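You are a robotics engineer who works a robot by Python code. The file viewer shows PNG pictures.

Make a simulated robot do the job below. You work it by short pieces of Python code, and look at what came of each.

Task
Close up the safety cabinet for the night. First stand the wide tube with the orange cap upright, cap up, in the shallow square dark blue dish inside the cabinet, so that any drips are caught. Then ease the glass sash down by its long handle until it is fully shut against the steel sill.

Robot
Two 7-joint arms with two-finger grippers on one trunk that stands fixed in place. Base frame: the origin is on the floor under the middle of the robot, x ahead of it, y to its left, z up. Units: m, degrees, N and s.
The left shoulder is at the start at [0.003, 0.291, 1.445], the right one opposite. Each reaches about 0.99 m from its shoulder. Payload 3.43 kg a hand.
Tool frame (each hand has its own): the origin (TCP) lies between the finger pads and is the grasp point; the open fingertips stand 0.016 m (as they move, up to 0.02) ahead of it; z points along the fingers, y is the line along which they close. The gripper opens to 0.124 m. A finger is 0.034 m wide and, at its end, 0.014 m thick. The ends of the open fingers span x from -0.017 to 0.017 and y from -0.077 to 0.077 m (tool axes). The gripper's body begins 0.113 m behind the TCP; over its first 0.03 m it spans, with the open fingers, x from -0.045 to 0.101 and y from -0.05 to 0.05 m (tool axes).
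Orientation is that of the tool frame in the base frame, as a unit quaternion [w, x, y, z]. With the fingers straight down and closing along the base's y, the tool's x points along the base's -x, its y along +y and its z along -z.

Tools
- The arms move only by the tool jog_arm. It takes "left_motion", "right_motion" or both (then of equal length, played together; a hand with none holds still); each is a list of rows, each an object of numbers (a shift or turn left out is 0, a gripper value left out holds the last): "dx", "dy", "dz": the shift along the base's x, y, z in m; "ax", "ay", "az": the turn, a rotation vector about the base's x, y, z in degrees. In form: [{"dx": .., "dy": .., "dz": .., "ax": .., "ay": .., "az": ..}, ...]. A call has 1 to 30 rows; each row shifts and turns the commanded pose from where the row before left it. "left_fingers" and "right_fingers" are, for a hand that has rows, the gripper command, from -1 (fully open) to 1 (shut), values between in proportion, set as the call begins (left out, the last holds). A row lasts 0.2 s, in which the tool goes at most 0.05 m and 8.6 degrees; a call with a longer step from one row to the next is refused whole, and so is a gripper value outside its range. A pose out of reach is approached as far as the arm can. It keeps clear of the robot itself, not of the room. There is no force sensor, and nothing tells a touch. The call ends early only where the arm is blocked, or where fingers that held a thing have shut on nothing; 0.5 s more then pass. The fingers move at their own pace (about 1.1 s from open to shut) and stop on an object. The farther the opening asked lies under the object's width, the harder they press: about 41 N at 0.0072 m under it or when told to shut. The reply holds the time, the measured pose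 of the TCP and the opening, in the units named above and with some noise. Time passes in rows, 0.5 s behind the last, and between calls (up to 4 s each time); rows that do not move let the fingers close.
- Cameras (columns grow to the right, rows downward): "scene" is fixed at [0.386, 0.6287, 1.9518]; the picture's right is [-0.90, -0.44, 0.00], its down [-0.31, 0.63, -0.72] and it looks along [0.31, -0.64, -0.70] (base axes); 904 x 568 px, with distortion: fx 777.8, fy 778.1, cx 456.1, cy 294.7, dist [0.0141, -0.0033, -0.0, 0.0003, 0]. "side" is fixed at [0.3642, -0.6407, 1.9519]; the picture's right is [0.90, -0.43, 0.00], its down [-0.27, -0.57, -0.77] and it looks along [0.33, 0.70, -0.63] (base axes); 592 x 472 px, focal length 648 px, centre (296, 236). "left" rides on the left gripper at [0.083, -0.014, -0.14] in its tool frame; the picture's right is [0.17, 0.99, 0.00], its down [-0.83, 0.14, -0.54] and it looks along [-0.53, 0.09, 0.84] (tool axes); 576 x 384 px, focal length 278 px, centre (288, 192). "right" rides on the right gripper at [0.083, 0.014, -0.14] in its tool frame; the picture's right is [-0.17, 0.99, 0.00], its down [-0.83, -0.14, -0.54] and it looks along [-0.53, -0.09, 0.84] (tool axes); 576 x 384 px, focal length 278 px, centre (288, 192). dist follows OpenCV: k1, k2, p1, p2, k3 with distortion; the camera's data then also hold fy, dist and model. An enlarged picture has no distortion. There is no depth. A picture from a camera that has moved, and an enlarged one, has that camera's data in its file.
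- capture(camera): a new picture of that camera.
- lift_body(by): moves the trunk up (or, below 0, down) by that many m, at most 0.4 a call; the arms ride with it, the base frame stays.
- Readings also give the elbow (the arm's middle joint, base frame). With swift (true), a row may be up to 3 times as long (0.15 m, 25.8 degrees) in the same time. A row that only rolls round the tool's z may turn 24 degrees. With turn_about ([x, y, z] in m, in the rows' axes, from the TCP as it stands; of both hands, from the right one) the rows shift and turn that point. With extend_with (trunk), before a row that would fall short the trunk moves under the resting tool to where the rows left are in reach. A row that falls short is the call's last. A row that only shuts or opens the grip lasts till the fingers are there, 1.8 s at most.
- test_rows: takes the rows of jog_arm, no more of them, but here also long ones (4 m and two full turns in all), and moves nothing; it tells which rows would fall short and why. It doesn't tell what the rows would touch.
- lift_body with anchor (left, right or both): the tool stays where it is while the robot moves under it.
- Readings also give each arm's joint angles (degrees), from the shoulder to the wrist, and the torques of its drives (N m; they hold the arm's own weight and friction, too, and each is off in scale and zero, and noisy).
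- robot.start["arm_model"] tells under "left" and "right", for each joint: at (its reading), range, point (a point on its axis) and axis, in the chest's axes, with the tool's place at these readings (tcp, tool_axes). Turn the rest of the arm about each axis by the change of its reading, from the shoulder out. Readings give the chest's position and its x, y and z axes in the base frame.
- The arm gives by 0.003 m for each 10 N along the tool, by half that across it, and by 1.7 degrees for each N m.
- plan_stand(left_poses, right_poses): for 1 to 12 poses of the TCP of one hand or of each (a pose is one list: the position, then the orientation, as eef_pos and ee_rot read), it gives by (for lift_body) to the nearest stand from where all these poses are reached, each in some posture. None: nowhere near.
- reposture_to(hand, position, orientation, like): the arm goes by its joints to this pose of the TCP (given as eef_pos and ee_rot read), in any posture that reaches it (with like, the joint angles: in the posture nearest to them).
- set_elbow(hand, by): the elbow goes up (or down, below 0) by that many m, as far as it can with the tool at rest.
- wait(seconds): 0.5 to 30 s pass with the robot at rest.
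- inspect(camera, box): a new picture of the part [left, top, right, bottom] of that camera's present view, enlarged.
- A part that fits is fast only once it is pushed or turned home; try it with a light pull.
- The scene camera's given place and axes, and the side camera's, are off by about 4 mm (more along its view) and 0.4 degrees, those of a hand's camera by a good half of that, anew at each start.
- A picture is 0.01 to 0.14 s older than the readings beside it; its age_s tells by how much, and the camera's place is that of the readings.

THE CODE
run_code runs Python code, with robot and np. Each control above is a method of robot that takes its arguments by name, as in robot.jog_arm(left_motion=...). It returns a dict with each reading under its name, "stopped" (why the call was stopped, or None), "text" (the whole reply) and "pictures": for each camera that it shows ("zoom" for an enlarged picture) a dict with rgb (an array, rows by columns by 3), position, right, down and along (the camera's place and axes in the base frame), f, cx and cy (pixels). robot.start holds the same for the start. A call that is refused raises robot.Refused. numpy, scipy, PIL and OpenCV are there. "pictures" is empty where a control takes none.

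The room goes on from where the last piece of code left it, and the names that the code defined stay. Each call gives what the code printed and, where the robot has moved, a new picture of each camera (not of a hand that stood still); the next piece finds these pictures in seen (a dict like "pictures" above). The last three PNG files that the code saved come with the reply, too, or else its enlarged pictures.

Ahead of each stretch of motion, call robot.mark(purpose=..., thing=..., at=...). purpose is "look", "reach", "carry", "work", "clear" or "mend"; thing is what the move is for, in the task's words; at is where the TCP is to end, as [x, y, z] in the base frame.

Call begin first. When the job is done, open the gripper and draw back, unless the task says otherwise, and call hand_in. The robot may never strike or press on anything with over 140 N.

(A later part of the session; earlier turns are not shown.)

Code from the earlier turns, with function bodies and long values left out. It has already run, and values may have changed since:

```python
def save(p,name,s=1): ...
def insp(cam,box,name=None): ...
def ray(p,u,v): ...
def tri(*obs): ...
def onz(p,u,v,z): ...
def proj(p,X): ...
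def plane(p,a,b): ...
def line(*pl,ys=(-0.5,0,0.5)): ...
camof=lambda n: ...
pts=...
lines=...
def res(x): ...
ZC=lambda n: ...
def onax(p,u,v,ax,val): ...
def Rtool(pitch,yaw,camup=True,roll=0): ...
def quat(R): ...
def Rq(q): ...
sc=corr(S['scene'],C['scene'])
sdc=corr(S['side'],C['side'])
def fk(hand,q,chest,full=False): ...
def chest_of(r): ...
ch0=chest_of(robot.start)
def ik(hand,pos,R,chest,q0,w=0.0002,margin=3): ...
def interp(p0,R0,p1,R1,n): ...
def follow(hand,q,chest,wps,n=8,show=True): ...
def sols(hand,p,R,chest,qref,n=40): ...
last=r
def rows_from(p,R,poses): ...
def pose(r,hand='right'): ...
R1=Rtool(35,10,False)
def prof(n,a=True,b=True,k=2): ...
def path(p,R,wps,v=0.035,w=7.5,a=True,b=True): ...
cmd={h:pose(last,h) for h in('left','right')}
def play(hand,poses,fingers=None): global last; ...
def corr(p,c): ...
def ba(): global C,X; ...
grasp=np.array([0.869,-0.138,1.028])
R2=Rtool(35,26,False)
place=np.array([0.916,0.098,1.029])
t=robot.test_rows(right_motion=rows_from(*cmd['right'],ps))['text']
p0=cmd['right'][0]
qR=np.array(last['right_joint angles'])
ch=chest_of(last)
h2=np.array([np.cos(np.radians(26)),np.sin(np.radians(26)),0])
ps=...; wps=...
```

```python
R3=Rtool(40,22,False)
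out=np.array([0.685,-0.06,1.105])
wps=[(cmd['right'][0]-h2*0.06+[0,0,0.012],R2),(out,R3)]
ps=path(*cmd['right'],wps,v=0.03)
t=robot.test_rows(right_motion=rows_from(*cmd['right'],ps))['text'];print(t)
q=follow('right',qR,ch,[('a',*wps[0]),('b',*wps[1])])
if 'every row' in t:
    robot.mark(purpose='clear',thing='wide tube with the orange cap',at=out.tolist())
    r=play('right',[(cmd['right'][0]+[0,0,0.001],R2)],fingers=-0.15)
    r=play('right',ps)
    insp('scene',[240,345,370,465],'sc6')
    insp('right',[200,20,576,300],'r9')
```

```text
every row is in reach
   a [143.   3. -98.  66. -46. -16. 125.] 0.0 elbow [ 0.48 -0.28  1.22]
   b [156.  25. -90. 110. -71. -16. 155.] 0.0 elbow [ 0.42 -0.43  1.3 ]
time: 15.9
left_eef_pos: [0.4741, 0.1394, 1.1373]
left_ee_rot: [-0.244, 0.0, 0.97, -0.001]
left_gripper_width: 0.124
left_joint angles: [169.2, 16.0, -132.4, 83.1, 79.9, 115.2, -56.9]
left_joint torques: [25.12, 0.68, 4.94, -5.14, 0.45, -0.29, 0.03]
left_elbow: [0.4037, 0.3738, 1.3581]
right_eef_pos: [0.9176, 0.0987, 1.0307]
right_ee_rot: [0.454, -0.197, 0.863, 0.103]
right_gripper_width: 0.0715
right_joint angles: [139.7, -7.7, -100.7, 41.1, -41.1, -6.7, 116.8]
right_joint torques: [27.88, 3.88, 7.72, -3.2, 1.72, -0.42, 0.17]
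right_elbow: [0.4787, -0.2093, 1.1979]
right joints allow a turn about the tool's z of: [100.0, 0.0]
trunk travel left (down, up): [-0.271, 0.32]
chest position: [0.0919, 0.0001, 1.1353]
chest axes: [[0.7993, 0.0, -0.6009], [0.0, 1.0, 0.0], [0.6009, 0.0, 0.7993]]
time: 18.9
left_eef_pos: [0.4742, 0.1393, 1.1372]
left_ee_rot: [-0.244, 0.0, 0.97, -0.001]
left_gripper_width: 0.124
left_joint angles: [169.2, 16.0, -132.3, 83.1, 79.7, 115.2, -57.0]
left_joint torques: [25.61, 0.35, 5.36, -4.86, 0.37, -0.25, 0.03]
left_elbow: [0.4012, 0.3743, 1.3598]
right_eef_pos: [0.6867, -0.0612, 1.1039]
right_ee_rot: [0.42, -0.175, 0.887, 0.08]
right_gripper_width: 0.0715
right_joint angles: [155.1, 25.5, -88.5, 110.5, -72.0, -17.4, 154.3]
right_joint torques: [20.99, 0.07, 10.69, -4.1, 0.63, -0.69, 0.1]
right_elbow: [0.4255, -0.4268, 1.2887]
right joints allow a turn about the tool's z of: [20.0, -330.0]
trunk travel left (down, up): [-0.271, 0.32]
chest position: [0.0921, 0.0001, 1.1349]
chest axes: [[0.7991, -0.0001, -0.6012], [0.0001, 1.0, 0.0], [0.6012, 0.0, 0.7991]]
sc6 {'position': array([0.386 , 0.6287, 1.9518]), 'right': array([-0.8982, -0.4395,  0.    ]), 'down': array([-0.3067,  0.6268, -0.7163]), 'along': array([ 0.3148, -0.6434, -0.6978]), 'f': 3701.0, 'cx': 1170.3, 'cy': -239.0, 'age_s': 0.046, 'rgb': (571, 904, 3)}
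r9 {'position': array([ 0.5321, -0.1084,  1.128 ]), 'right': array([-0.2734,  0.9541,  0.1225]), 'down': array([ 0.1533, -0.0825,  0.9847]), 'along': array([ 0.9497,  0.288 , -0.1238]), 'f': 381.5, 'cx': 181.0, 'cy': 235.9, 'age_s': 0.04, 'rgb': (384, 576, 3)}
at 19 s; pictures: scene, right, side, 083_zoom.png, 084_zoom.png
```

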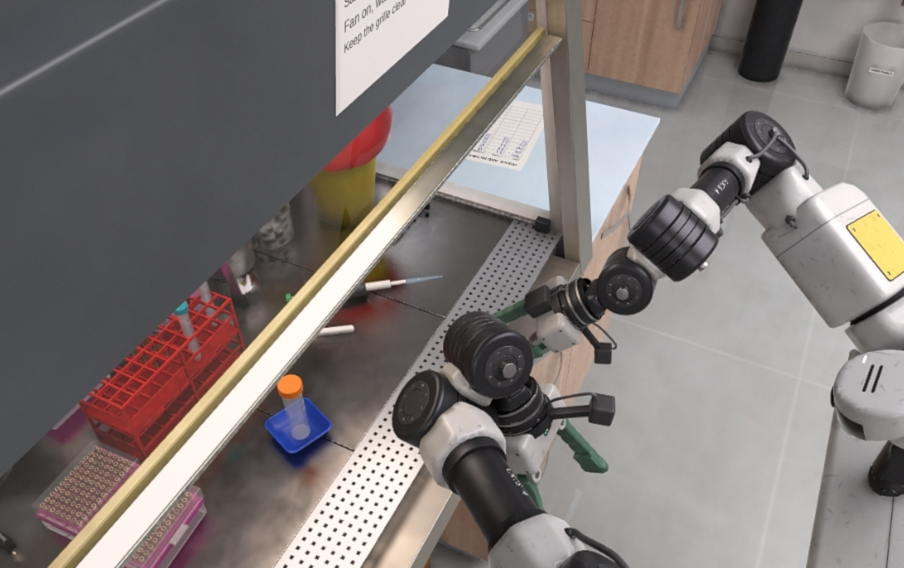

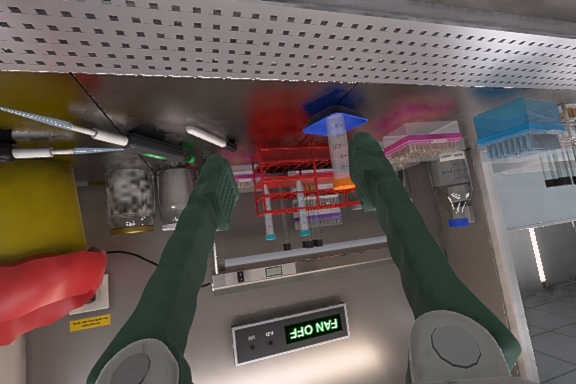

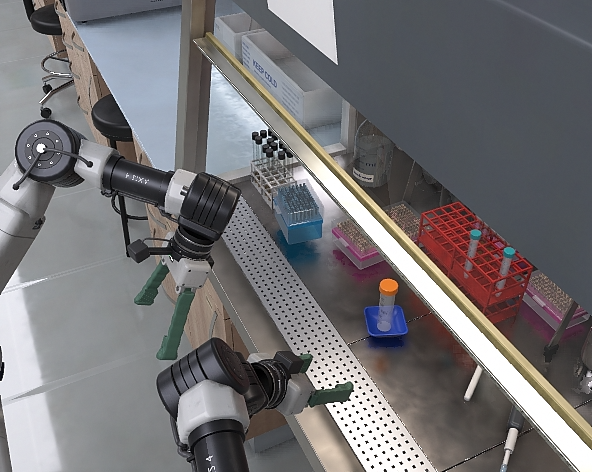

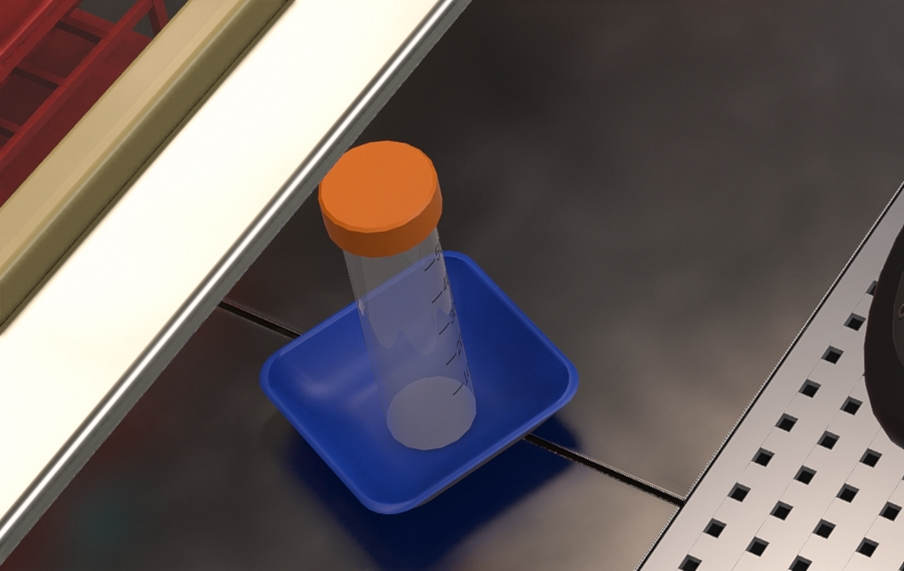

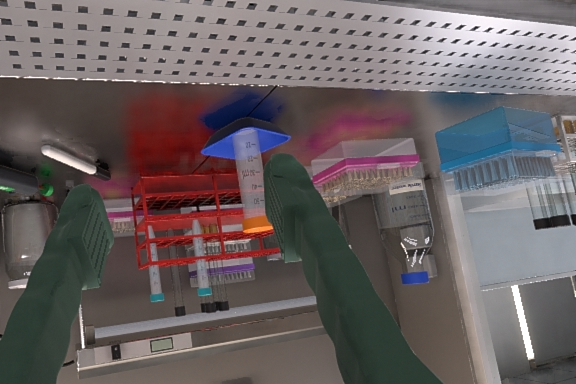

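```python
robot.mark(purpose='reach',thing='long handle of the glass sash',at=[0.747,-0.06,1.40])
last=robot.lift_body(by=0.32);print(last['text'])
cmd={h:pose(last,h) for h in('left','right')}
```

```text
time: 23.4
left_eef_pos: [0.4773, 0.1385, 1.4541]
left_ee_rot: [-0.247, 0.0, 0.969, 0.001]
left_gripper_width: 0.124
left_joint angles: [135.8, 7.9, -142.0, 60.4, 52.0, 115.1, -96.7]
left_joint torques: [29.32, 2.05, 3.61, -6.24, 0.5, 0.1, 0.06]
left_elbow: [0.3189, 0.3252, 1.6671]
right_eef_pos: [0.6887, -0.0596, 1.4217]
right_ee_rot: [0.414, -0.173, 0.89, 0.08]
right_gripper_width: 0.0715
right_joint angles: [106.8, 19.5, -68.8, 85.2, -77.1, -26.3, 126.9]
right_joint torques: [26.14, 1.33, 11.61, -0.65, 1.34, -0.45, 0.16]
right_elbow: [0.3684, -0.392, 1.5217]
trunk travel left (down, up): [-0.591, 0.0]
chest position: [-0.0145, -0.0008, 1.4477]
chest axes: [[0.993, 0.0, -0.118], [0.0, 1.0, 0.0], [0.118, 0.0, 0.993]]
at 23 s; pictures: scene, right, left, side
```

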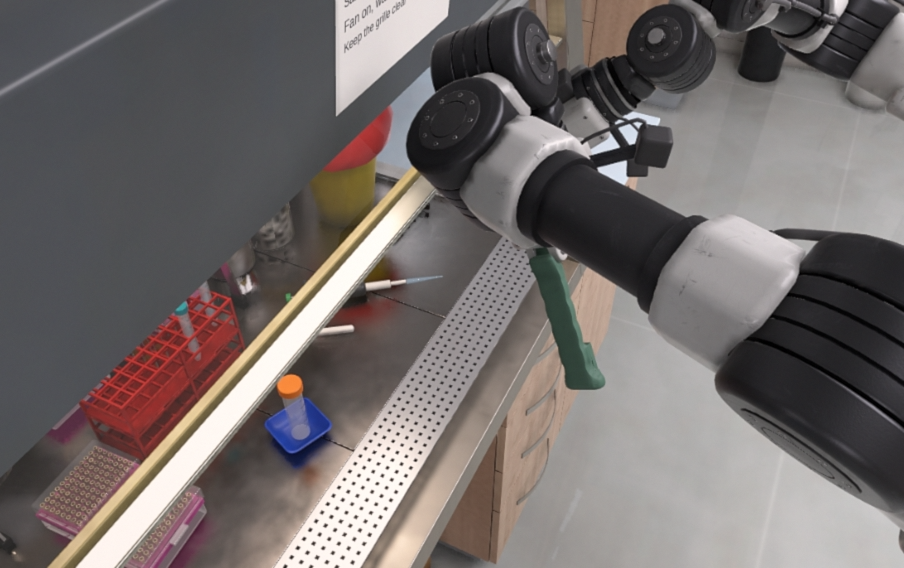

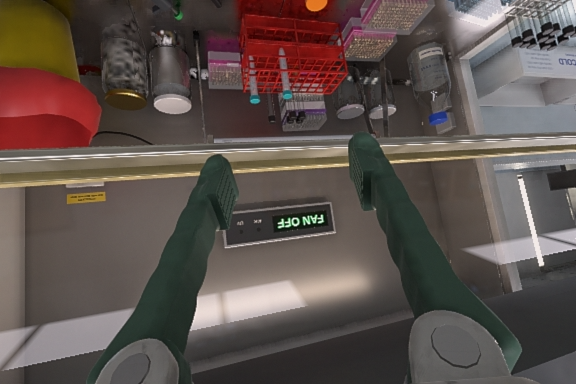

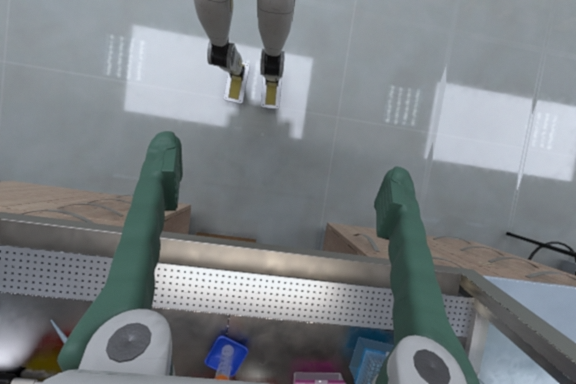

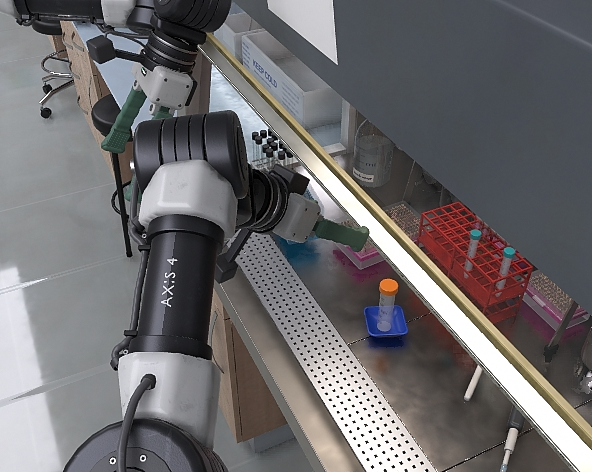

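```python
insp('right',[225,120,365,200],'r10')
insp('side',[300,195,400,275],'sd7')
insp('left',[170,220,370,340],'l6')
```

```text
r10 {'position': array([ 0.5353, -0.107 ,  1.449 ]), 'right': array([-0.2706,  0.9545,  0.1253]), 'down': array([ 0.1632, -0.0828,  0.9831]), 'along': array([ 0.9487,  0.2865, -0.1333]), 'f': 1144.6, 'cx': 259.2, 'cy': 323.7, 'age_s': 0.038, 'rgb': (384, 576, 3)}
sd7 {'position': array([ 0.3642, -0.6407,  1.9519]), 'right': array([ 0.9019, -0.4319,  0.    ]), 'down': array([-0.2735, -0.5711, -0.7739]), 'along': array([ 0.3343,  0.698 , -0.6333]), 'f': 3825.6, 'cx': -22.6, 'cy': 241.9, 'age_s': 0.081, 'rgb': (472, 592, 3)}
l6 {'position': array([0.4714, 0.1259, 1.6157]), 'right': array([-0.1437,  0.9863,  0.0805]), 'down': array([0.9877, 0.1379, 0.0736]), 'along': array([ 0.0615,  0.0901, -0.9941]), 'f': 801.2, 'cx': 339.8, 'cy': -61.4, 'age_s': 0.048, 'rgb': (384, 576, 3)}
at 23 s; pictures: 088_zoom.png, 089_zoom.png, 090_zoom.png
```

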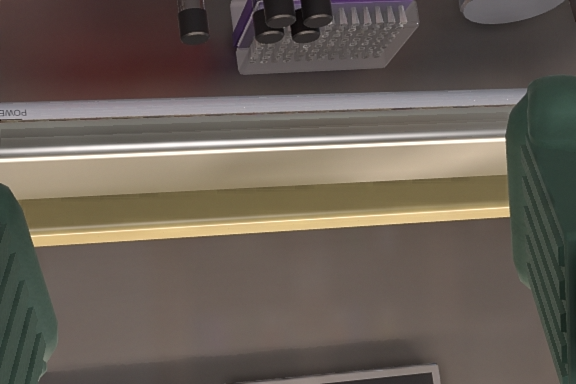

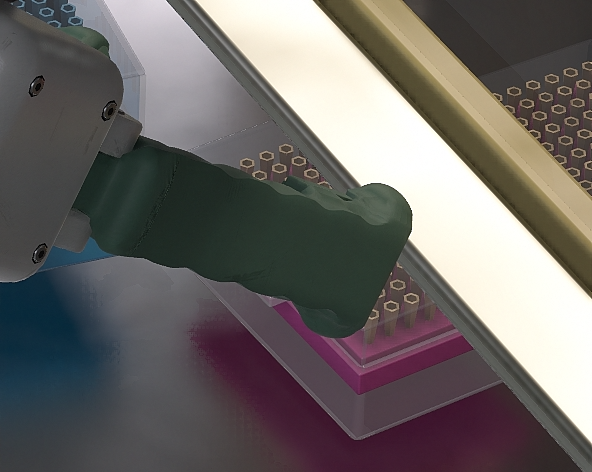

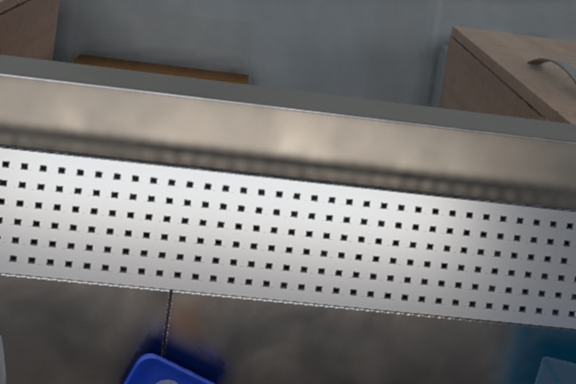

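```python
lines['hf']+=[('r10',0,157),('r10',505,137),('sd7',190,0),('sd7',592,462)]
lines['hr']+=[('r10',20,199),('r10',505,175),('sd7',316,0),('sd7',592,299)]
lines['sf']+=[('l6',0,74),('l6',576,142)]
lines['gb']+=[('l6',0,274),('l6',576,327)]
pts['s1'].append(('l6',171,290))
ba()
print('lip bottom',onax(ZC('r10'),250,113,0,X['hf'][0]-0.002))
print('strip top',onax(ZC('r10'),250,224,0,X['hr'][0]+0.0015))
yR,yL=X['sillR'][1],X['sillL'][1]
A=np.array([onax(ZC('sc3'),590,415,1,yR),onax(ZC('sc3'),574,0,1,yR),onax(ZC('sc2'),594,571,1,yR),onax(ZC('sc2'),563,0,1,yR)])
B=np.array([onax(ZC('sc3'),507,390,1,yR),onax(ZC('sc3'),480,0,1,yR),onax(ZC('sc2'),497,571,1,yR),onax(ZC('sc2'),457,0,1,yR)])
D=np.array([onax(ZC('sd3'),178,258,1,yL),onax(ZC('sd2'),215,472,1,yL),onax(ZC('sd2'),246,0,1,yL)])
for M in(A,B,D):print(np.polyfit(M[:,2],M[:,0],1))
for pt in(30,35):
    R4=Rtool(pt,0,False);ys=-0.08
    ps=path(*cmd['right'],[([0.749,ys,1.424],R4)],v=0.02,w=5)
    ps2=path(ps[-1][0],R4,[([0.749-0.164*0.47,ys,0.954],R4)],v=0.04)
    print(pt,robot.test_rows(right_motion=rows_from(*cmd['right'],ps+ps2))['text'])
```

```text
cost 24.200885030446898 151 63
scene [-0.     -0.0005  0.0009] [-0.15 -0.11  0.02]
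side [-0.0035  0.0039  0.0003] [-0.19  0.   -0.09]
right [ 0.     -0.0006  0.0008] [-0.12 -0.28 -0.11]
left [ 0.0005  0.0012 -0.0014] [0.   0.22 0.16]
cap [ 0.8681 -0.1379  1.0764] [0.0012 0.0015 0.0014]
base [ 0.8693 -0.1379  0.9596] [0.0014 0.0015 0.0016]
s1 [0.8246 0.0895 0.9594] [0.001  0.0015 0.0015]
s2 [ 0.8251 -0.2201  0.959 ] [0.0017 0.0016 0.0017]
dish [0.9157 0.0981 0.981 ] [0.0012 0.0015 0.0014]
sillR [ 0.6695 -0.4945  0.9273] [0.0019 0.0029 0.0033]
sillL [0.6653 0.6824 0.9303] [0.0027 0.007  0.006 ]
gR [ 0.822  -0.5203  0.9661] [0.0022 0.0029 0.0033]
hL [0.7412 0.6698 1.3855] [0.0029 0.0057 0.0033]
mk [ 0.9564 -0.1213  0.9659] [0.0015 0.0016 0.002 ]
hf [0.7438 1.3845] [0.0014 0.0016]
hr [0.7737 1.3845] [0.0014 0.0016]
gb [0.8241 0.9597] [0.0014 0.0016]
sf [0.6668 0.9306] [0.0025 0.0077]
yaw -0.15488171984920687
lip bottom [ 0.7418 -0.0422  1.3783]
strip top [ 0.7752 -0.035   1.3926]
[0.16447779 0.51657638]
[0.16443761 0.54772328]
[0.16415598 0.54253626]
30 every row is in reach
35 every row is in reach
at 23 s; pictures: scene, side
```

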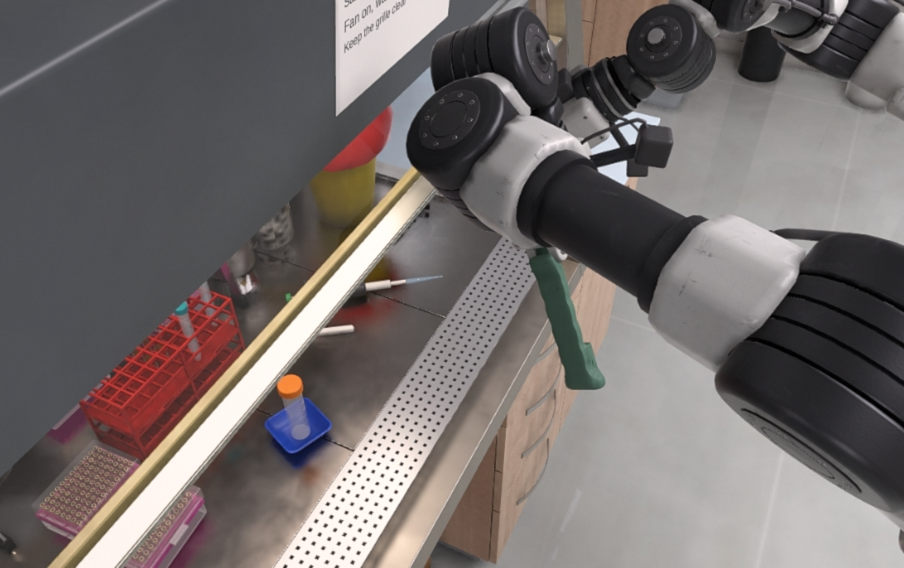

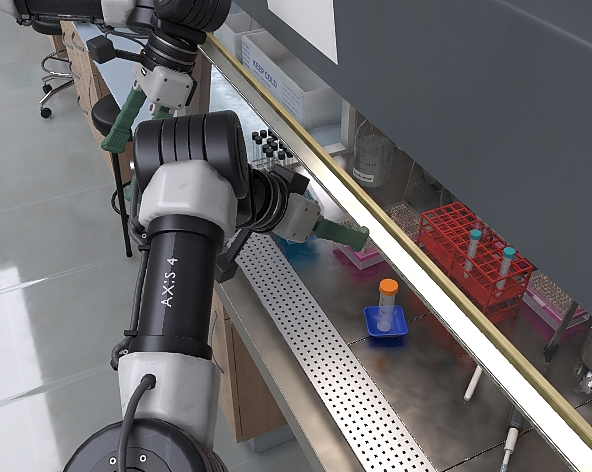

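```python
R4=Rtool(31,0,False);ys=-0.08
on=lambda z:np.array([0.746+0.1644*(z-1.408),ys,z])
robot.mark(purpose='reach',thing='long handle of the glass sash',at=on(1.416).tolist())
ps=path(*cmd['right'],[(np.array([0.735,-0.077,1.424]),Rtool(32,2,False)),(on(1.416),R4)],v=0.015,w=5)
r=play('right',ps,fingers=1)
insp('right',[225,100,365,200],'r11')
insp('side',[340,205,440,285],'sd8')
```

```text
time: 25.5
left_eef_pos: [0.4751, 0.1381, 1.4564]
left_ee_rot: [-0.245, 0.0, 0.969, 0.0]
left_gripper_width: 0.124
left_joint angles: [135.9, 8.0, -142.0, 60.4, 52.2, 115.1, -96.6]
left_joint torques: [27.93, 1.4, 4.11, -6.68, 0.41, 0.03, -0.01]
left_elbow: [0.318, 0.3231, 1.6683]
right_eef_pos: [0.745, -0.0801, 1.4188]
right_ee_rot: [0.497, 0.002, 0.868, -0.002]
right_gripper_width: 0.0
right_joint angles: [110.9, 12.3, -82.6, 77.3, -73.7, -41.8, 145.8]
right_joint torques: [26.57, 1.0, 10.48, -2.54, 1.15, -0.78, 0.07]
right_elbow: [0.3747, -0.3411, 1.5444]
right joints allow a turn about the tool's z of: [40.0, -250.0]
trunk travel left (down, up): [-0.591, 0.0]
chest position: [-0.0169, 0.0001, 1.4476]
chest axes: [[0.9933, 0.0, -0.1155], [0.0, 1.0, -0.0002], [0.1155, 0.0002, 0.9933]]
r11 {'position': array([ 0.5837, -0.0648,  1.4186]), 'right': array([0.0862, 0.9862, 0.1413]), 'down': array([-0.0439, -0.138 ,  0.9895]), 'along': array([ 0.9953, -0.0915,  0.0314]), 'f': 1068.3, 'cx': 261.1, 'cy': 353.3, 'age_s': 0.043, 'rgb': (384, 576, 3)}
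sd8 {'position': array([ 0.3642, -0.6407,  1.9519]), 'right': array([ 0.9019, -0.4319,  0.    ]), 'down': array([-0.2735, -0.5711, -0.7739]), 'along': array([ 0.3343,  0.698 , -0.6333]), 'f': 3825.6, 'cx': -258.6, 'cy': 182.9, 'age_s': 0.052, 'rgb': (472, 592, 3)}
at 25 s; pictures: scene, right, side, 095_zoom.png, 096_zoom.png
```

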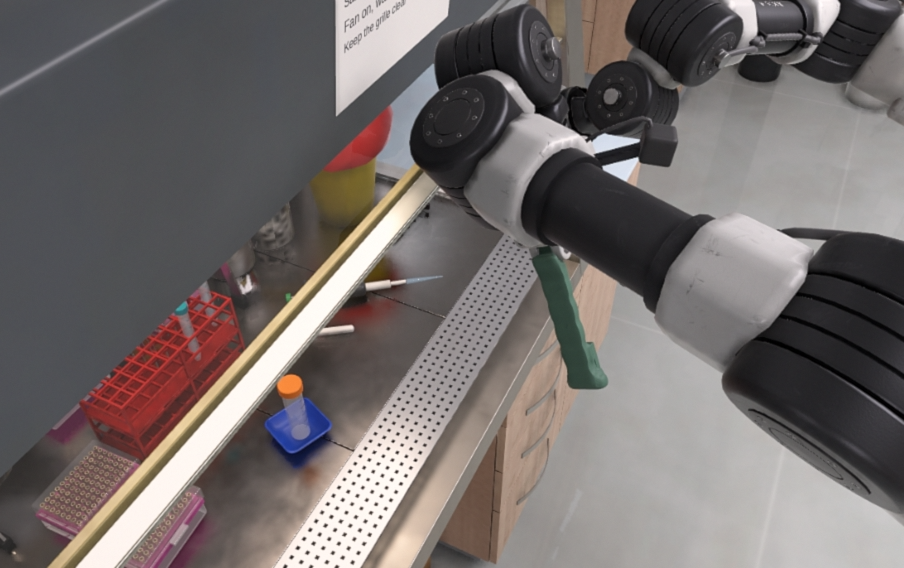

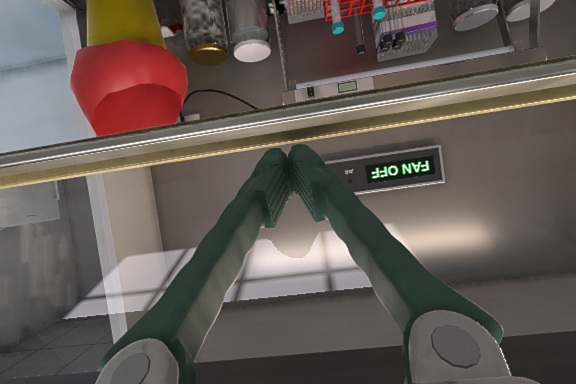

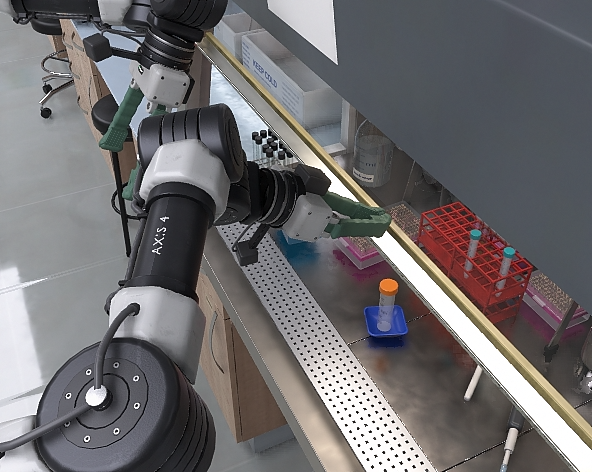

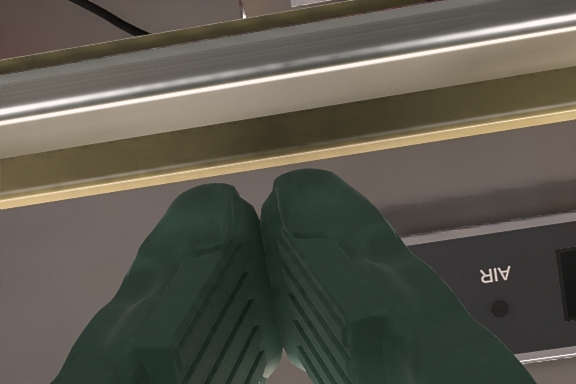

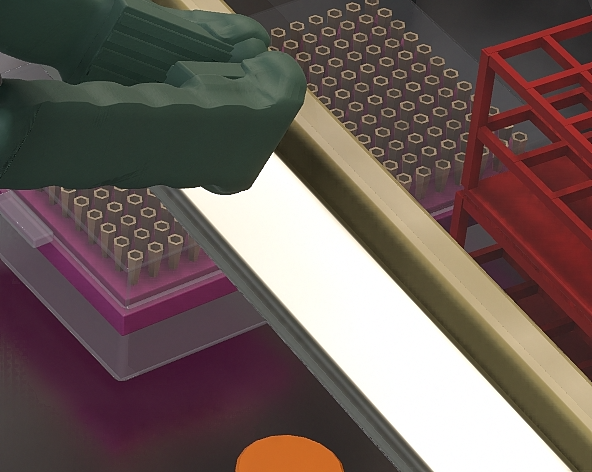

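```python
print('sash bottom',onax(ZC('r11'),280,13,0,0.771))
cmd['right']=pose(last)
robot.mark(purpose='work',thing='long handle of the glass sash',at=on(0.97).tolist())
ps=path(*cmd['right'],[(on(1.406),R4),(on(1.34),R4)],v=0.011)
r=play('right',ps)
insp('right',[225,100,365,200],'r12')
u,v=proj(sdc,pose(last)[0]);insp('side',[int(u-50),int(v-40),int(u+50),int(v+40)],'sd9')
```

```text
sash bottom [ 0.771  -0.0714  1.3664]
time: 27.9
left_eef_pos: [0.4749, 0.1383, 1.4562]
left_ee_rot: [-0.245, 0.0, 0.969, 0.0]
left_gripper_width: 0.124
left_joint angles: [135.8, 8.0, -142.0, 60.4, 52.2, 115.1, -96.6]
left_joint torques: [28.62, 1.45, 4.13, -6.58, 0.38, 0.13, 0.0]
left_elbow: [0.318, 0.3231, 1.6683]
right_eef_pos: [0.7361, -0.0792, 1.3465]
right_ee_rot: [0.497, -0.001, 0.868, 0.003]
right_gripper_width: 0.0
right_joint angles: [104.9, 14.5, -85.5, 83.3, -69.6, -47.0, 147.8]
right_joint torques: [17.16, 0.31, 5.67, -0.33, -1.13, 2.24, 0.25]
right_elbow: [0.3787, -0.3569, 1.5045]
right joints allow a turn about the tool's z of: [220.0, -350.0]
trunk travel left (down, up): [-0.591, 0.0]
chest position: [-0.0173, 0.0004, 1.4477]
chest axes: [[0.9934, 0.0, -0.1151], [0.0, 1.0, -0.0003], [0.1151, 0.0003, 0.9934]]
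r12 {'position': array([ 0.5744, -0.0657,  1.3463]), 'right': array([0.0821, 0.9855, 0.1483]), 'down': array([-0.0438, -0.1451,  0.9885]), 'along': array([ 0.9957, -0.0876,  0.0313]), 'f': 1068.3, 'cx': 261.1, 'cy': 353.3, 'age_s': 0.032, 'rgb': (384, 576, 3)}
sd9 {'position': array([ 0.3642, -0.6407,  1.9519]), 'right': array([ 0.9019, -0.4319,  0.    ]), 'down': array([-0.2735, -0.5711, -0.7739]), 'along': array([ 0.3343,  0.698 , -0.6333]), 'f': 3825.6, 'cx': -111.1, 'cy': 64.9, 'age_s': 0.108, 'rgb': (472, 592, 3)}
at 28 s; pictures: scene, right, side, 099_zoom.png, 100_zoom.png
```

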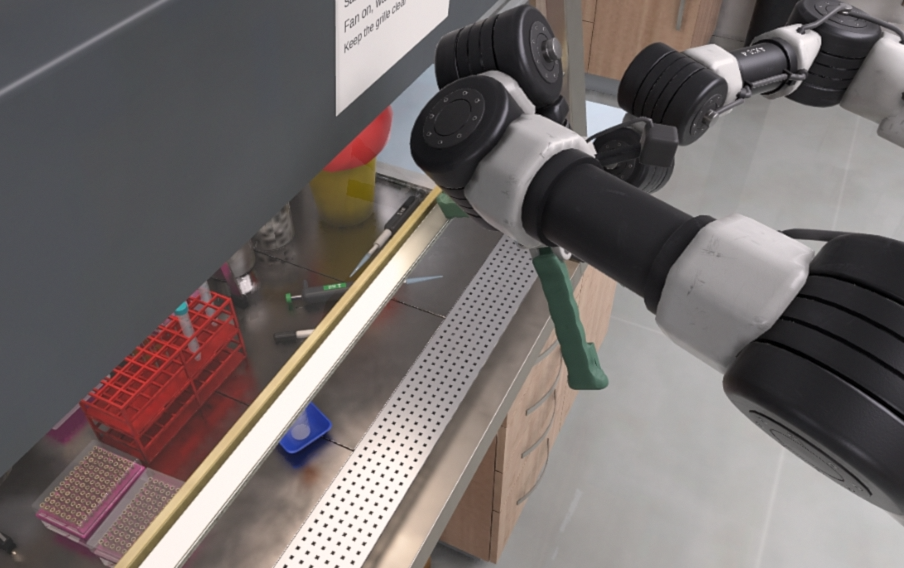

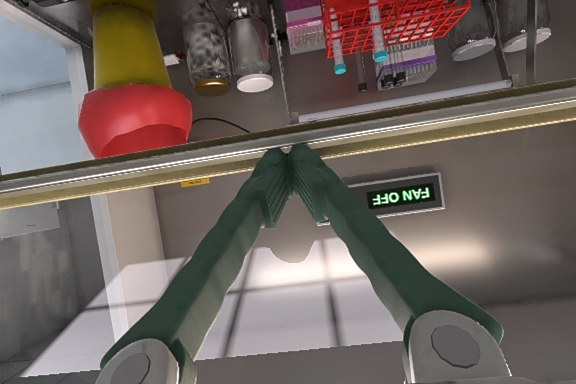

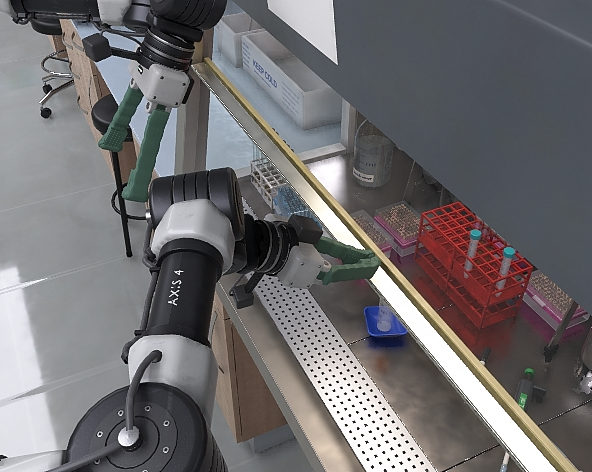

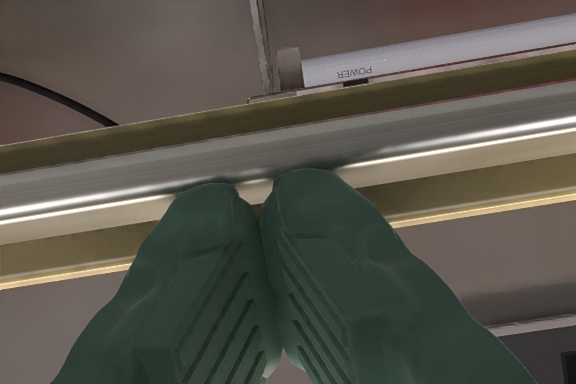

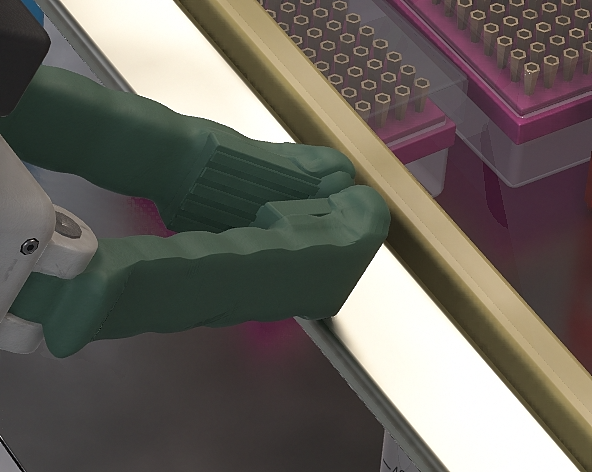

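```python
def edge(p,u,v):
    o,d=ray(p,u,v);t=(0.7438+0.1644*(o[2]-1.3845)-o[0])/(d[0]-0.1644*d[2]);return (o+t*d).round(4)
print('edge',edge(ZC('r12'),260,180))
steps=np.r_[0.007,0.014,[0.021]*14,0.016,0.012,0.009,0.006];zs=1.34-np.cumsum(steps);print(zs[-1])
ps=[(on(z)+[0.002*(1.34-z)/0.36,0,0],R4) for z in zs]
r=play('right',ps)
insp('right',[205,70,385,190],'r13')
u,v=proj(sc,pose(last)[0]);insp('scene',[int(u-75),int(v-45),int(u+75),int(v+55)],'sc10')
insp('side',[160,175,260,255],'sd10')
```

```text
edge [ 0.7341 -0.0768  1.3254]
0.982
time: 32.4
left_eef_pos: [0.4721, 0.1397, 1.4576]
left_ee_rot: [-0.244, 0.0, 0.97, 0.0]
left_gripper_width: 0.124
left_joint angles: [135.9, 8.0, -142.0, 60.5, 52.2, 115.1, -96.6]
left_joint torques: [28.59, 1.93, 4.13, -6.53, 0.36, 0.11, 0.06]
left_elbow: [0.3155, 0.3246, 1.6682]
right_eef_pos: [0.6772, -0.0793, 0.9888]
right_ee_rot: [0.495, -0.001, 0.869, 0.003]
right_gripper_width: 0.0
right_joint angles: [83.5, 10.1, -121.8, 79.0, -19.3, -59.5, 138.6]
right_joint torques: [17.9, 1.86, 4.65, -0.38, -0.17, 1.3, 0.06]
right_elbow: [0.3738, -0.3301, 1.3399]
right joints allow a turn about the tool's z of: [160.0, -350.0]
trunk travel left (down, up): [-0.591, 0.0]
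chest position: [-0.0184, -0.0006, 1.4472]
chest axes: [[0.9934, 0.0, -0.1144], [0.0, 1.0, 0.0], [0.1144, 0.0, 0.9934]]
r13 {'position': array([ 0.515 , -0.0652,  0.9877]), 'right': array([0.0808, 0.9861, 0.1446]), 'down': array([-0.0381, -0.142 ,  0.9891]), 'along': array([ 0.996 , -0.0855,  0.0261]), 'f': 890.3, 'cx': 265.6, 'cy': 390.4, 'age_s': 0.04, 'rgb': (384, 576, 3)}
sc10 {'position': array([0.386 , 0.6287, 1.9518]), 'right': array([-0.8982, -0.4395,  0.    ]), 'down': array([-0.3067,  0.6268, -0.7163]), 'along': array([ 0.3148, -0.6434, -0.6978]), 'f': 4442.4, 'cx': 269.8, 'cy': -304.3, 'age_s': 0.046, 'rgb': (571, 904, 3)}
sd10 {'position': array([ 0.3642, -0.6407,  1.9519]), 'right': array([ 0.9019, -0.4319,  0.    ]), 'down': array([-0.2735, -0.5711, -0.7739]), 'along': array([ 0.3343,  0.698 , -0.6333]), 'f': 3825.6, 'cx': 803.4, 'cy': 359.9, 'age_s': 0.083, 'rgb': (472, 592, 3)}
at 32 s; pictures: scene, right, side, 103_zoom.png, 104_zoom.png, 105_zoom.png
```

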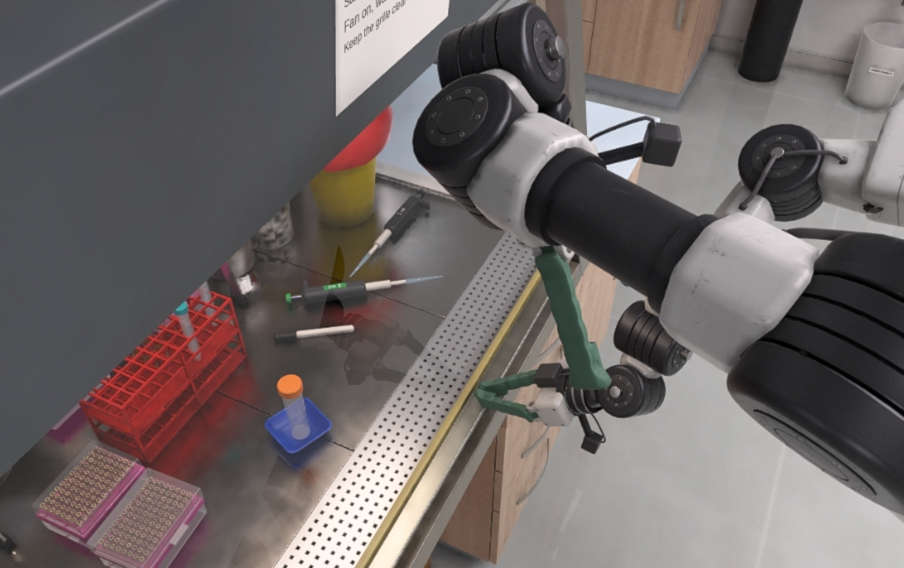

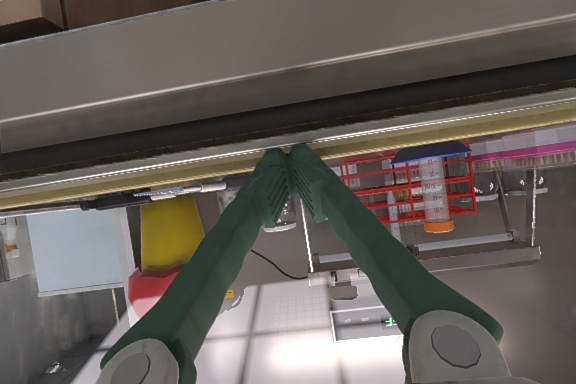

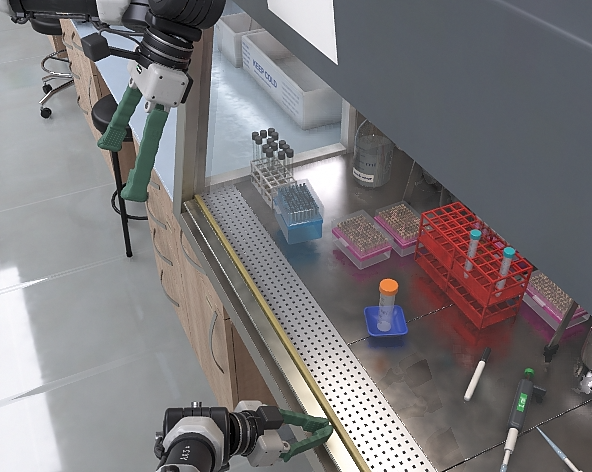

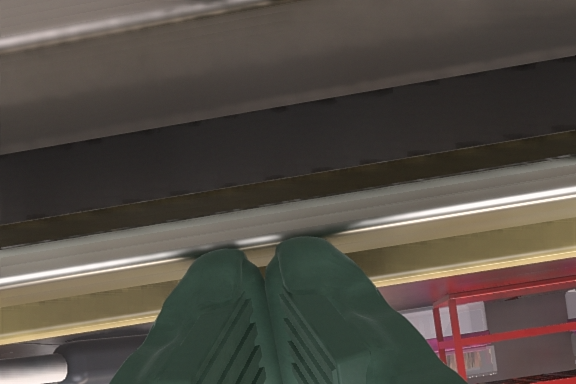

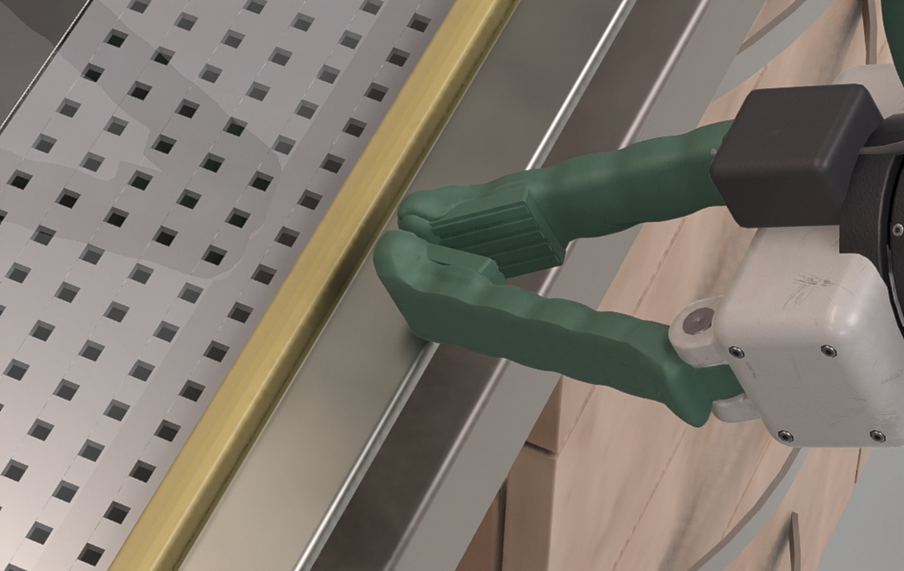

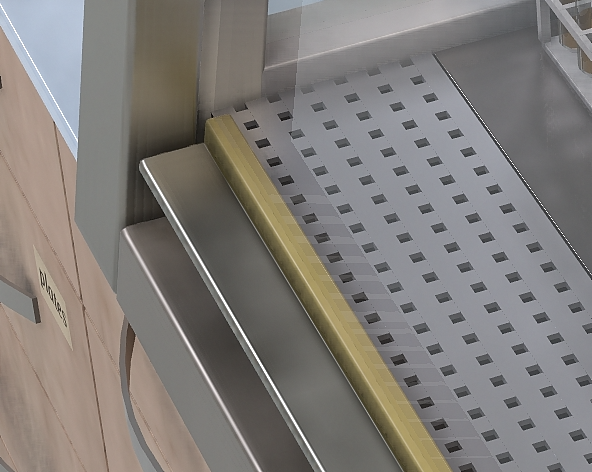

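```python
lines['sf']+=[('r13',0,46),('r13',250,3),('sc10',700,0),('sc10',390,571)]
ba()
print('edge',edge(ZC('r13'),260,242))
print('sash bottom',onax(ZC('r13'),280,177,0,0.7025))
print('sill back',onz(ZC('r13'),280,107,X['sf'][1]),onz(ZC('sc3'),431,369,X['sf'][1]))
print(line(plane(ZC('r13'),(0,155),(576,56)),plane(ZC('sc3'),(431,369),(312,571)),ys=(-0.3,)))
```

```text
cost 29.44759383972068 155 63
scene [ 0.0003 -0.0006  0.0007] [-0.15 -0.12  0.  ]
side [-0.0035  0.0038  0.0005] [-0.21  0.   -0.08]
right [-0.     -0.0006  0.0007] [-0.12 -0.28 -0.11]
left [ 0.0005  0.0013 -0.0014] [0.01 0.21 0.16]
cap [ 0.868  -0.138   1.0764] [0.0012 0.0015 0.0013]
base [ 0.8692 -0.1381  0.9596] [0.0014 0.0015 0.0015]
s1 [0.8245 0.0894 0.9593] [0.001  0.0015 0.0014]
s2 [ 0.825  -0.2203  0.959 ] [0.0017 0.0016 0.0016]
dish [0.9156 0.098  0.9809] [0.0012 0.0015 0.0014]
sillR [ 0.6694 -0.4947  0.9273] [0.0019 0.0028 0.0032]
sillL [0.6654 0.6825 0.9299] [0.0027 0.007  0.006 ]
gR [ 0.822  -0.5205  0.966 ] [0.0022 0.0029 0.0032]
hL [0.7413 0.6699 1.3851] [0.0029 0.0057 0.0033]
mk [ 0.9563 -0.1214  0.9658] [0.0015 0.0016 0.002 ]
hf [0.7438 1.3844] [0.0013 0.0016]
hr [0.7737 1.3845] [0.0014 0.0015]
gb [0.8241 0.9596] [0.0014 0.0015]
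sf [0.6686 0.9254] [0.0012 0.0014]
yaw -0.16419055524906295
edge [ 0.6748 -0.0769  0.9651]
sash bottom [ 0.7025 -0.0729  0.9486]
sill back [ 0.7339 -0.0717  0.9254] [ 0.7295 -0.4977  0.9254]
[([0.7267, -0.3, 0.9277], [0.0, 0.0])]
at 32 s; pictures: none, as the robot has not moved
```

```python
zs=0.982-np.cumsum([0.005,0.006,0.005,0.004,0.003,0.003,0.002])
ps=[(on(z)+[0.002,0,0],R4) for z in zs];print(zs[-1])
r=play('right',ps)
insp('right',[205,70,385,190],'r14')
u,v=proj(sc,pose(last)[0]);insp('scene',[int(u-75),int(v-45),int(u+75),int(v+55)],'sc11')
insp('side',[160,175,260,255],'sd11')
```

```text
0.954
time: 34.2
left_eef_pos: [0.4714, 0.1399, 1.4576]
left_ee_rot: [-0.245, 0.0, 0.969, 0.0]
left_gripper_width: 0.124
left_joint angles: [135.7, 8.0, -142.0, 60.3, 52.2, 115.2, -96.6]
left_joint torques: [28.52, 1.59, 3.89, -6.26, 0.41, 0.12, 0.03]
left_elbow: [0.318, 0.3227, 1.6649]
right_eef_pos: [0.6751, -0.0789, 0.9701]
right_ee_rot: [0.5, 0.0, 0.866, 0.003]
right_gripper_width: 0.0
right_joint angles: [82.4, 8.4, -125.1, 76.5, -16.1, -59.2, 139.3]
right_joint torques: [6.01, 1.27, -1.17, 2.19, -2.41, 4.81, 0.21]
right_elbow: [0.3706, -0.3243, 1.3341]
right joints allow a turn about the tool's z of: [160.0, -340.0]
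trunk travel left (down, up): [-0.591, 0.0]
chest position: [-0.022, -0.0003, 1.4472]
chest axes: [[0.9937, 0.0, -0.1123], [0.0, 1.0, -0.0002], [0.1123, 0.0002, 0.9937]]
r14 {'position': array([ 0.5125, -0.0639,  0.9681]), 'right': array([0.0821, 0.9854, 0.1486]), 'down': array([-0.0504, -0.1448,  0.9882]), 'along': array([ 0.9954, -0.0886,  0.0378]), 'f': 890.3, 'cx': 265.6, 'cy': 390.4, 'age_s': 0.044, 'rgb': (384, 576, 3)}
sc11 {'position': array([0.386 , 0.6287, 1.9518]), 'right': array([-0.8982, -0.4395,  0.    ]), 'down': array([-0.3067,  0.6268, -0.7163]), 'along': array([ 0.3148, -0.6434, -0.6978]), 'f': 4446.1, 'cx': 264.0, 'cy': -350.4, 'age_s': 0.05, 'rgb': (571, 904, 3)}
sd11 {'position': array([ 0.3642, -0.6407,  1.9519]), 'right': array([ 0.9019, -0.4319,  0.    ]), 'down': array([-0.2735, -0.5711, -0.7739]), 'along': array([ 0.3343,  0.698 , -0.6333]), 'f': 3825.6, 'cx': 803.4, 'cy': 359.9, 'age_s': 0.087, 'rgb': (472, 592, 3)}
at 34 s; pictures: scene, right, side, 108_zoom.png, 109_zoom.png, 110_zoom.png
```

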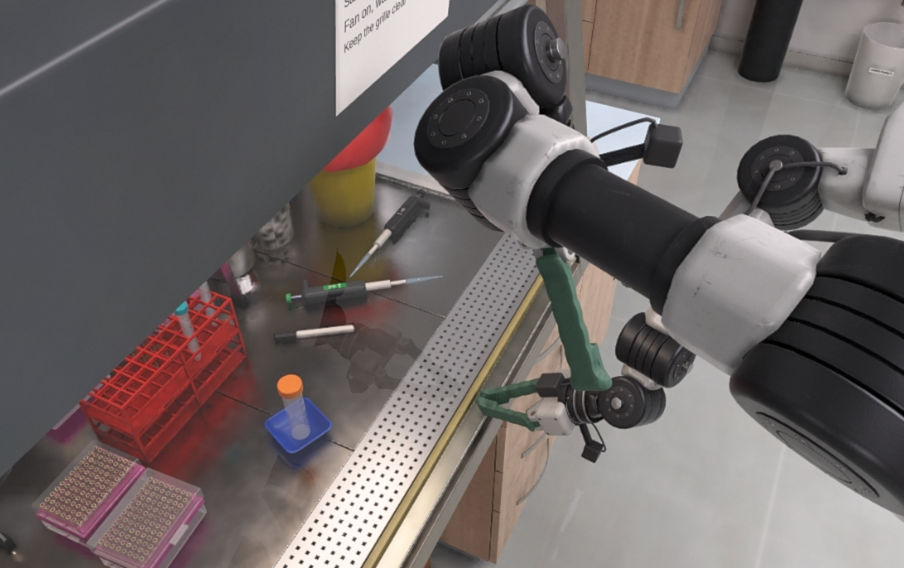

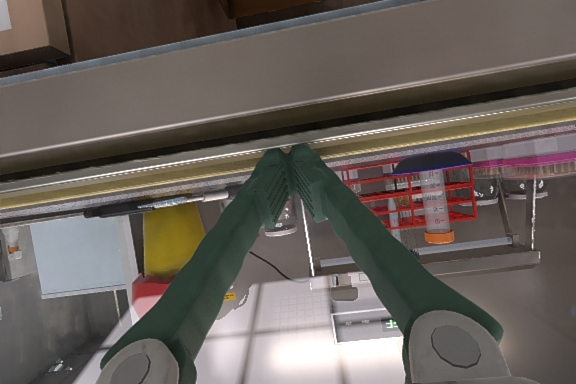

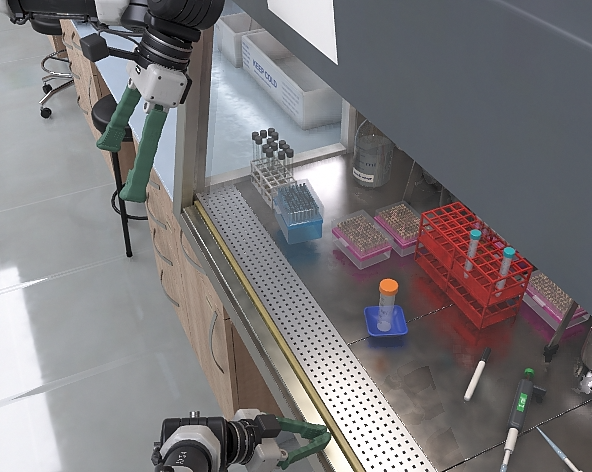

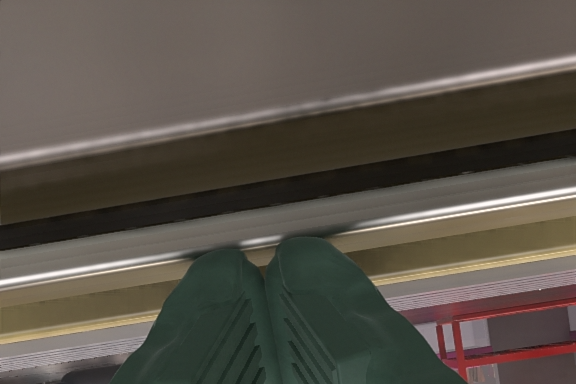

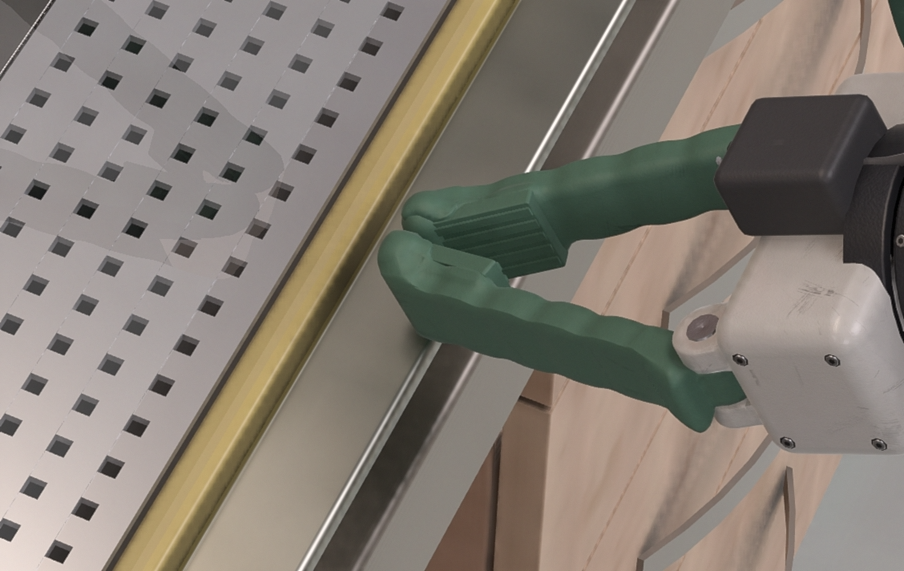

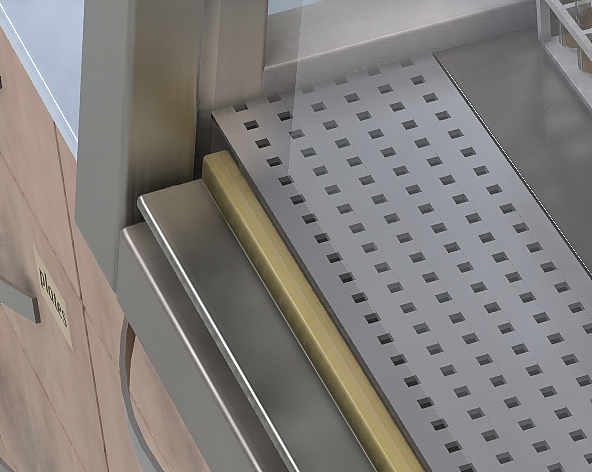

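```python
print('sash bottom',onax(ZC('r14'),280,177,0,0.699),'sill',onax(ZC('r14'),280,112,0,0.6686))
end=np.array([0.59,-0.11,1.05])
robot.mark(purpose='clear',thing='long handle of the glass sash',at=end.tolist())
p0=cmd['right'][0]
ps1=[(p0+[0.001,0,0.012],R4),(p0+[0.001,0,0.028],R4),(p0+[-0.008,0,0.042],R4)]
ps2=path(ps1[-1][0],R4,[(end,Rtool(38,0,False))],v=0.025)
t=robot.test_rows(right_motion=rows_from(*cmd['right'],ps1+ps2))['text'];print(t)
r=play('right',ps1)
if 'every row' in t:r=play('right',ps2,fingers=-1)
insp('side',[160,175,260,255],'sd12')
insp('scene',[240,345,370,465],'sc12')
insp('right',[150,0,500,230],'r15')
```

```text
sash bottom [ 0.699  -0.0719  0.9315] sill [ 0.6686 -0.069   0.9264]
every row is in reach
time: 35.9
left_eef_pos: [0.4758, 0.1394, 1.4575]
left_ee_rot: [-0.245, 0.0, 0.969, 0.0]
left_gripper_width: 0.124
left_joint angles: [136.0, 8.0, -142.0, 60.5, 52.2, 115.1, -96.5]
left_joint torques: [27.98, 1.41, 4.11, -6.47, 0.36, 0.17, -0.07]
left_elbow: [0.3168, 0.3239, 1.6714]
right_eef_pos: [0.6663, -0.0808, 0.9951]
right_ee_rot: [0.492, -0.002, 0.871, 0.001]
right_gripper_width: 0.0
right_joint angles: [84.3, 11.3, -121.1, 82.9, -21.9, -61.6, 140.3]
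right_joint torques: [24.8, -0.91, 9.51, -0.08, 1.0, -0.57, 0.12]
right_elbow: [0.3754, -0.3399, 1.345]
right joints allow a turn about the tool's z of: [170.0, -350.0]
trunk travel left (down, up): [-0.591, 0.0]
chest position: [-0.0162, -0.0007, 1.4473]
chest axes: [[0.9933, 0.0, -0.1156], [0.0, 1.0, 0.0], [0.1156, 0.0, 0.9933]]
time: 37.6
left_eef_pos: [0.4754, 0.1393, 1.4573]
left_ee_rot: [-0.245, 0.0, 0.969, 0.0]
left_gripper_width: 0.124
left_joint angles: [135.8, 8.0, -142.0, 60.4, 52.2, 115.1, -96.6]
left_joint torques: [27.64, 1.31, 3.87, -6.64, 0.39, 0.2, -0.03]
left_elbow: [0.3168, 0.3239, 1.6714]
right_eef_pos: [0.5918, -0.1098, 1.0477]
right_ee_rot: [0.439, -0.001, 0.898, 0.0]
right_gripper_width: 0.1239
right_joint angles: [77.4, 23.4, -96.3, 102.7, -52.9, -69.6, 147.0]
right_joint torques: [22.73, 1.37, 10.43, 2.88, 0.8, -0.53, 0.18]
right_elbow: [0.3451, -0.4154, 1.32]
right joints allow a turn about the tool's z of: [190.0, -360.0]
trunk travel left (down, up): [-0.591, 0.0]
chest position: [-0.0161, -0.0005, 1.448]
chest axes: [[0.9934, 0.0, -0.1143], [0.0, 1.0, 0.0001], [0.1143, -0.0001, 0.9934]]
sd12 {'position': array([ 0.3642, -0.6407,  1.9519]), 'right': array([ 0.9019, -0.4319,  0.    ]), 'down': array([-0.2735, -0.5711, -0.7739]), 'along': array([ 0.3343,  0.698 , -0.6333]), 'f': 3825.6, 'cx': 803.4, 'cy': 359.9, 'age_s': 0.095, 'rgb': (472, 592, 3)}
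sc12 {'position': array([0.386 , 0.6287, 1.9518]), 'right': array([-0.8982, -0.4395,  0.    ]), 'down': array([-0.3067,  0.6268, -0.7163]), 'along': array([ 0.3148, -0.6434, -0.6978]), 'f': 3701.0, 'cx': 1170.3, 'cy': -239.0, 'age_s': 0.059, 'rgb': (571, 904, 3)}
r15 {'position': array([ 0.4292, -0.0965,  1.0694]), 'right': array([0.0989, 0.9866, 0.13  ]), 'down': array([ 0.0857, -0.1387,  0.9867]), 'along': array([ 0.9914, -0.0864, -0.0983]), 'f': 457.9, 'cx': 227.1, 'cy': 316.0, 'age_s': 0.019, 'rgb': (384, 576, 3)}
at 38 s; pictures: scene, right, left, side, 115_zoom.png, 116_zoom.png, 117_zoom.png
```

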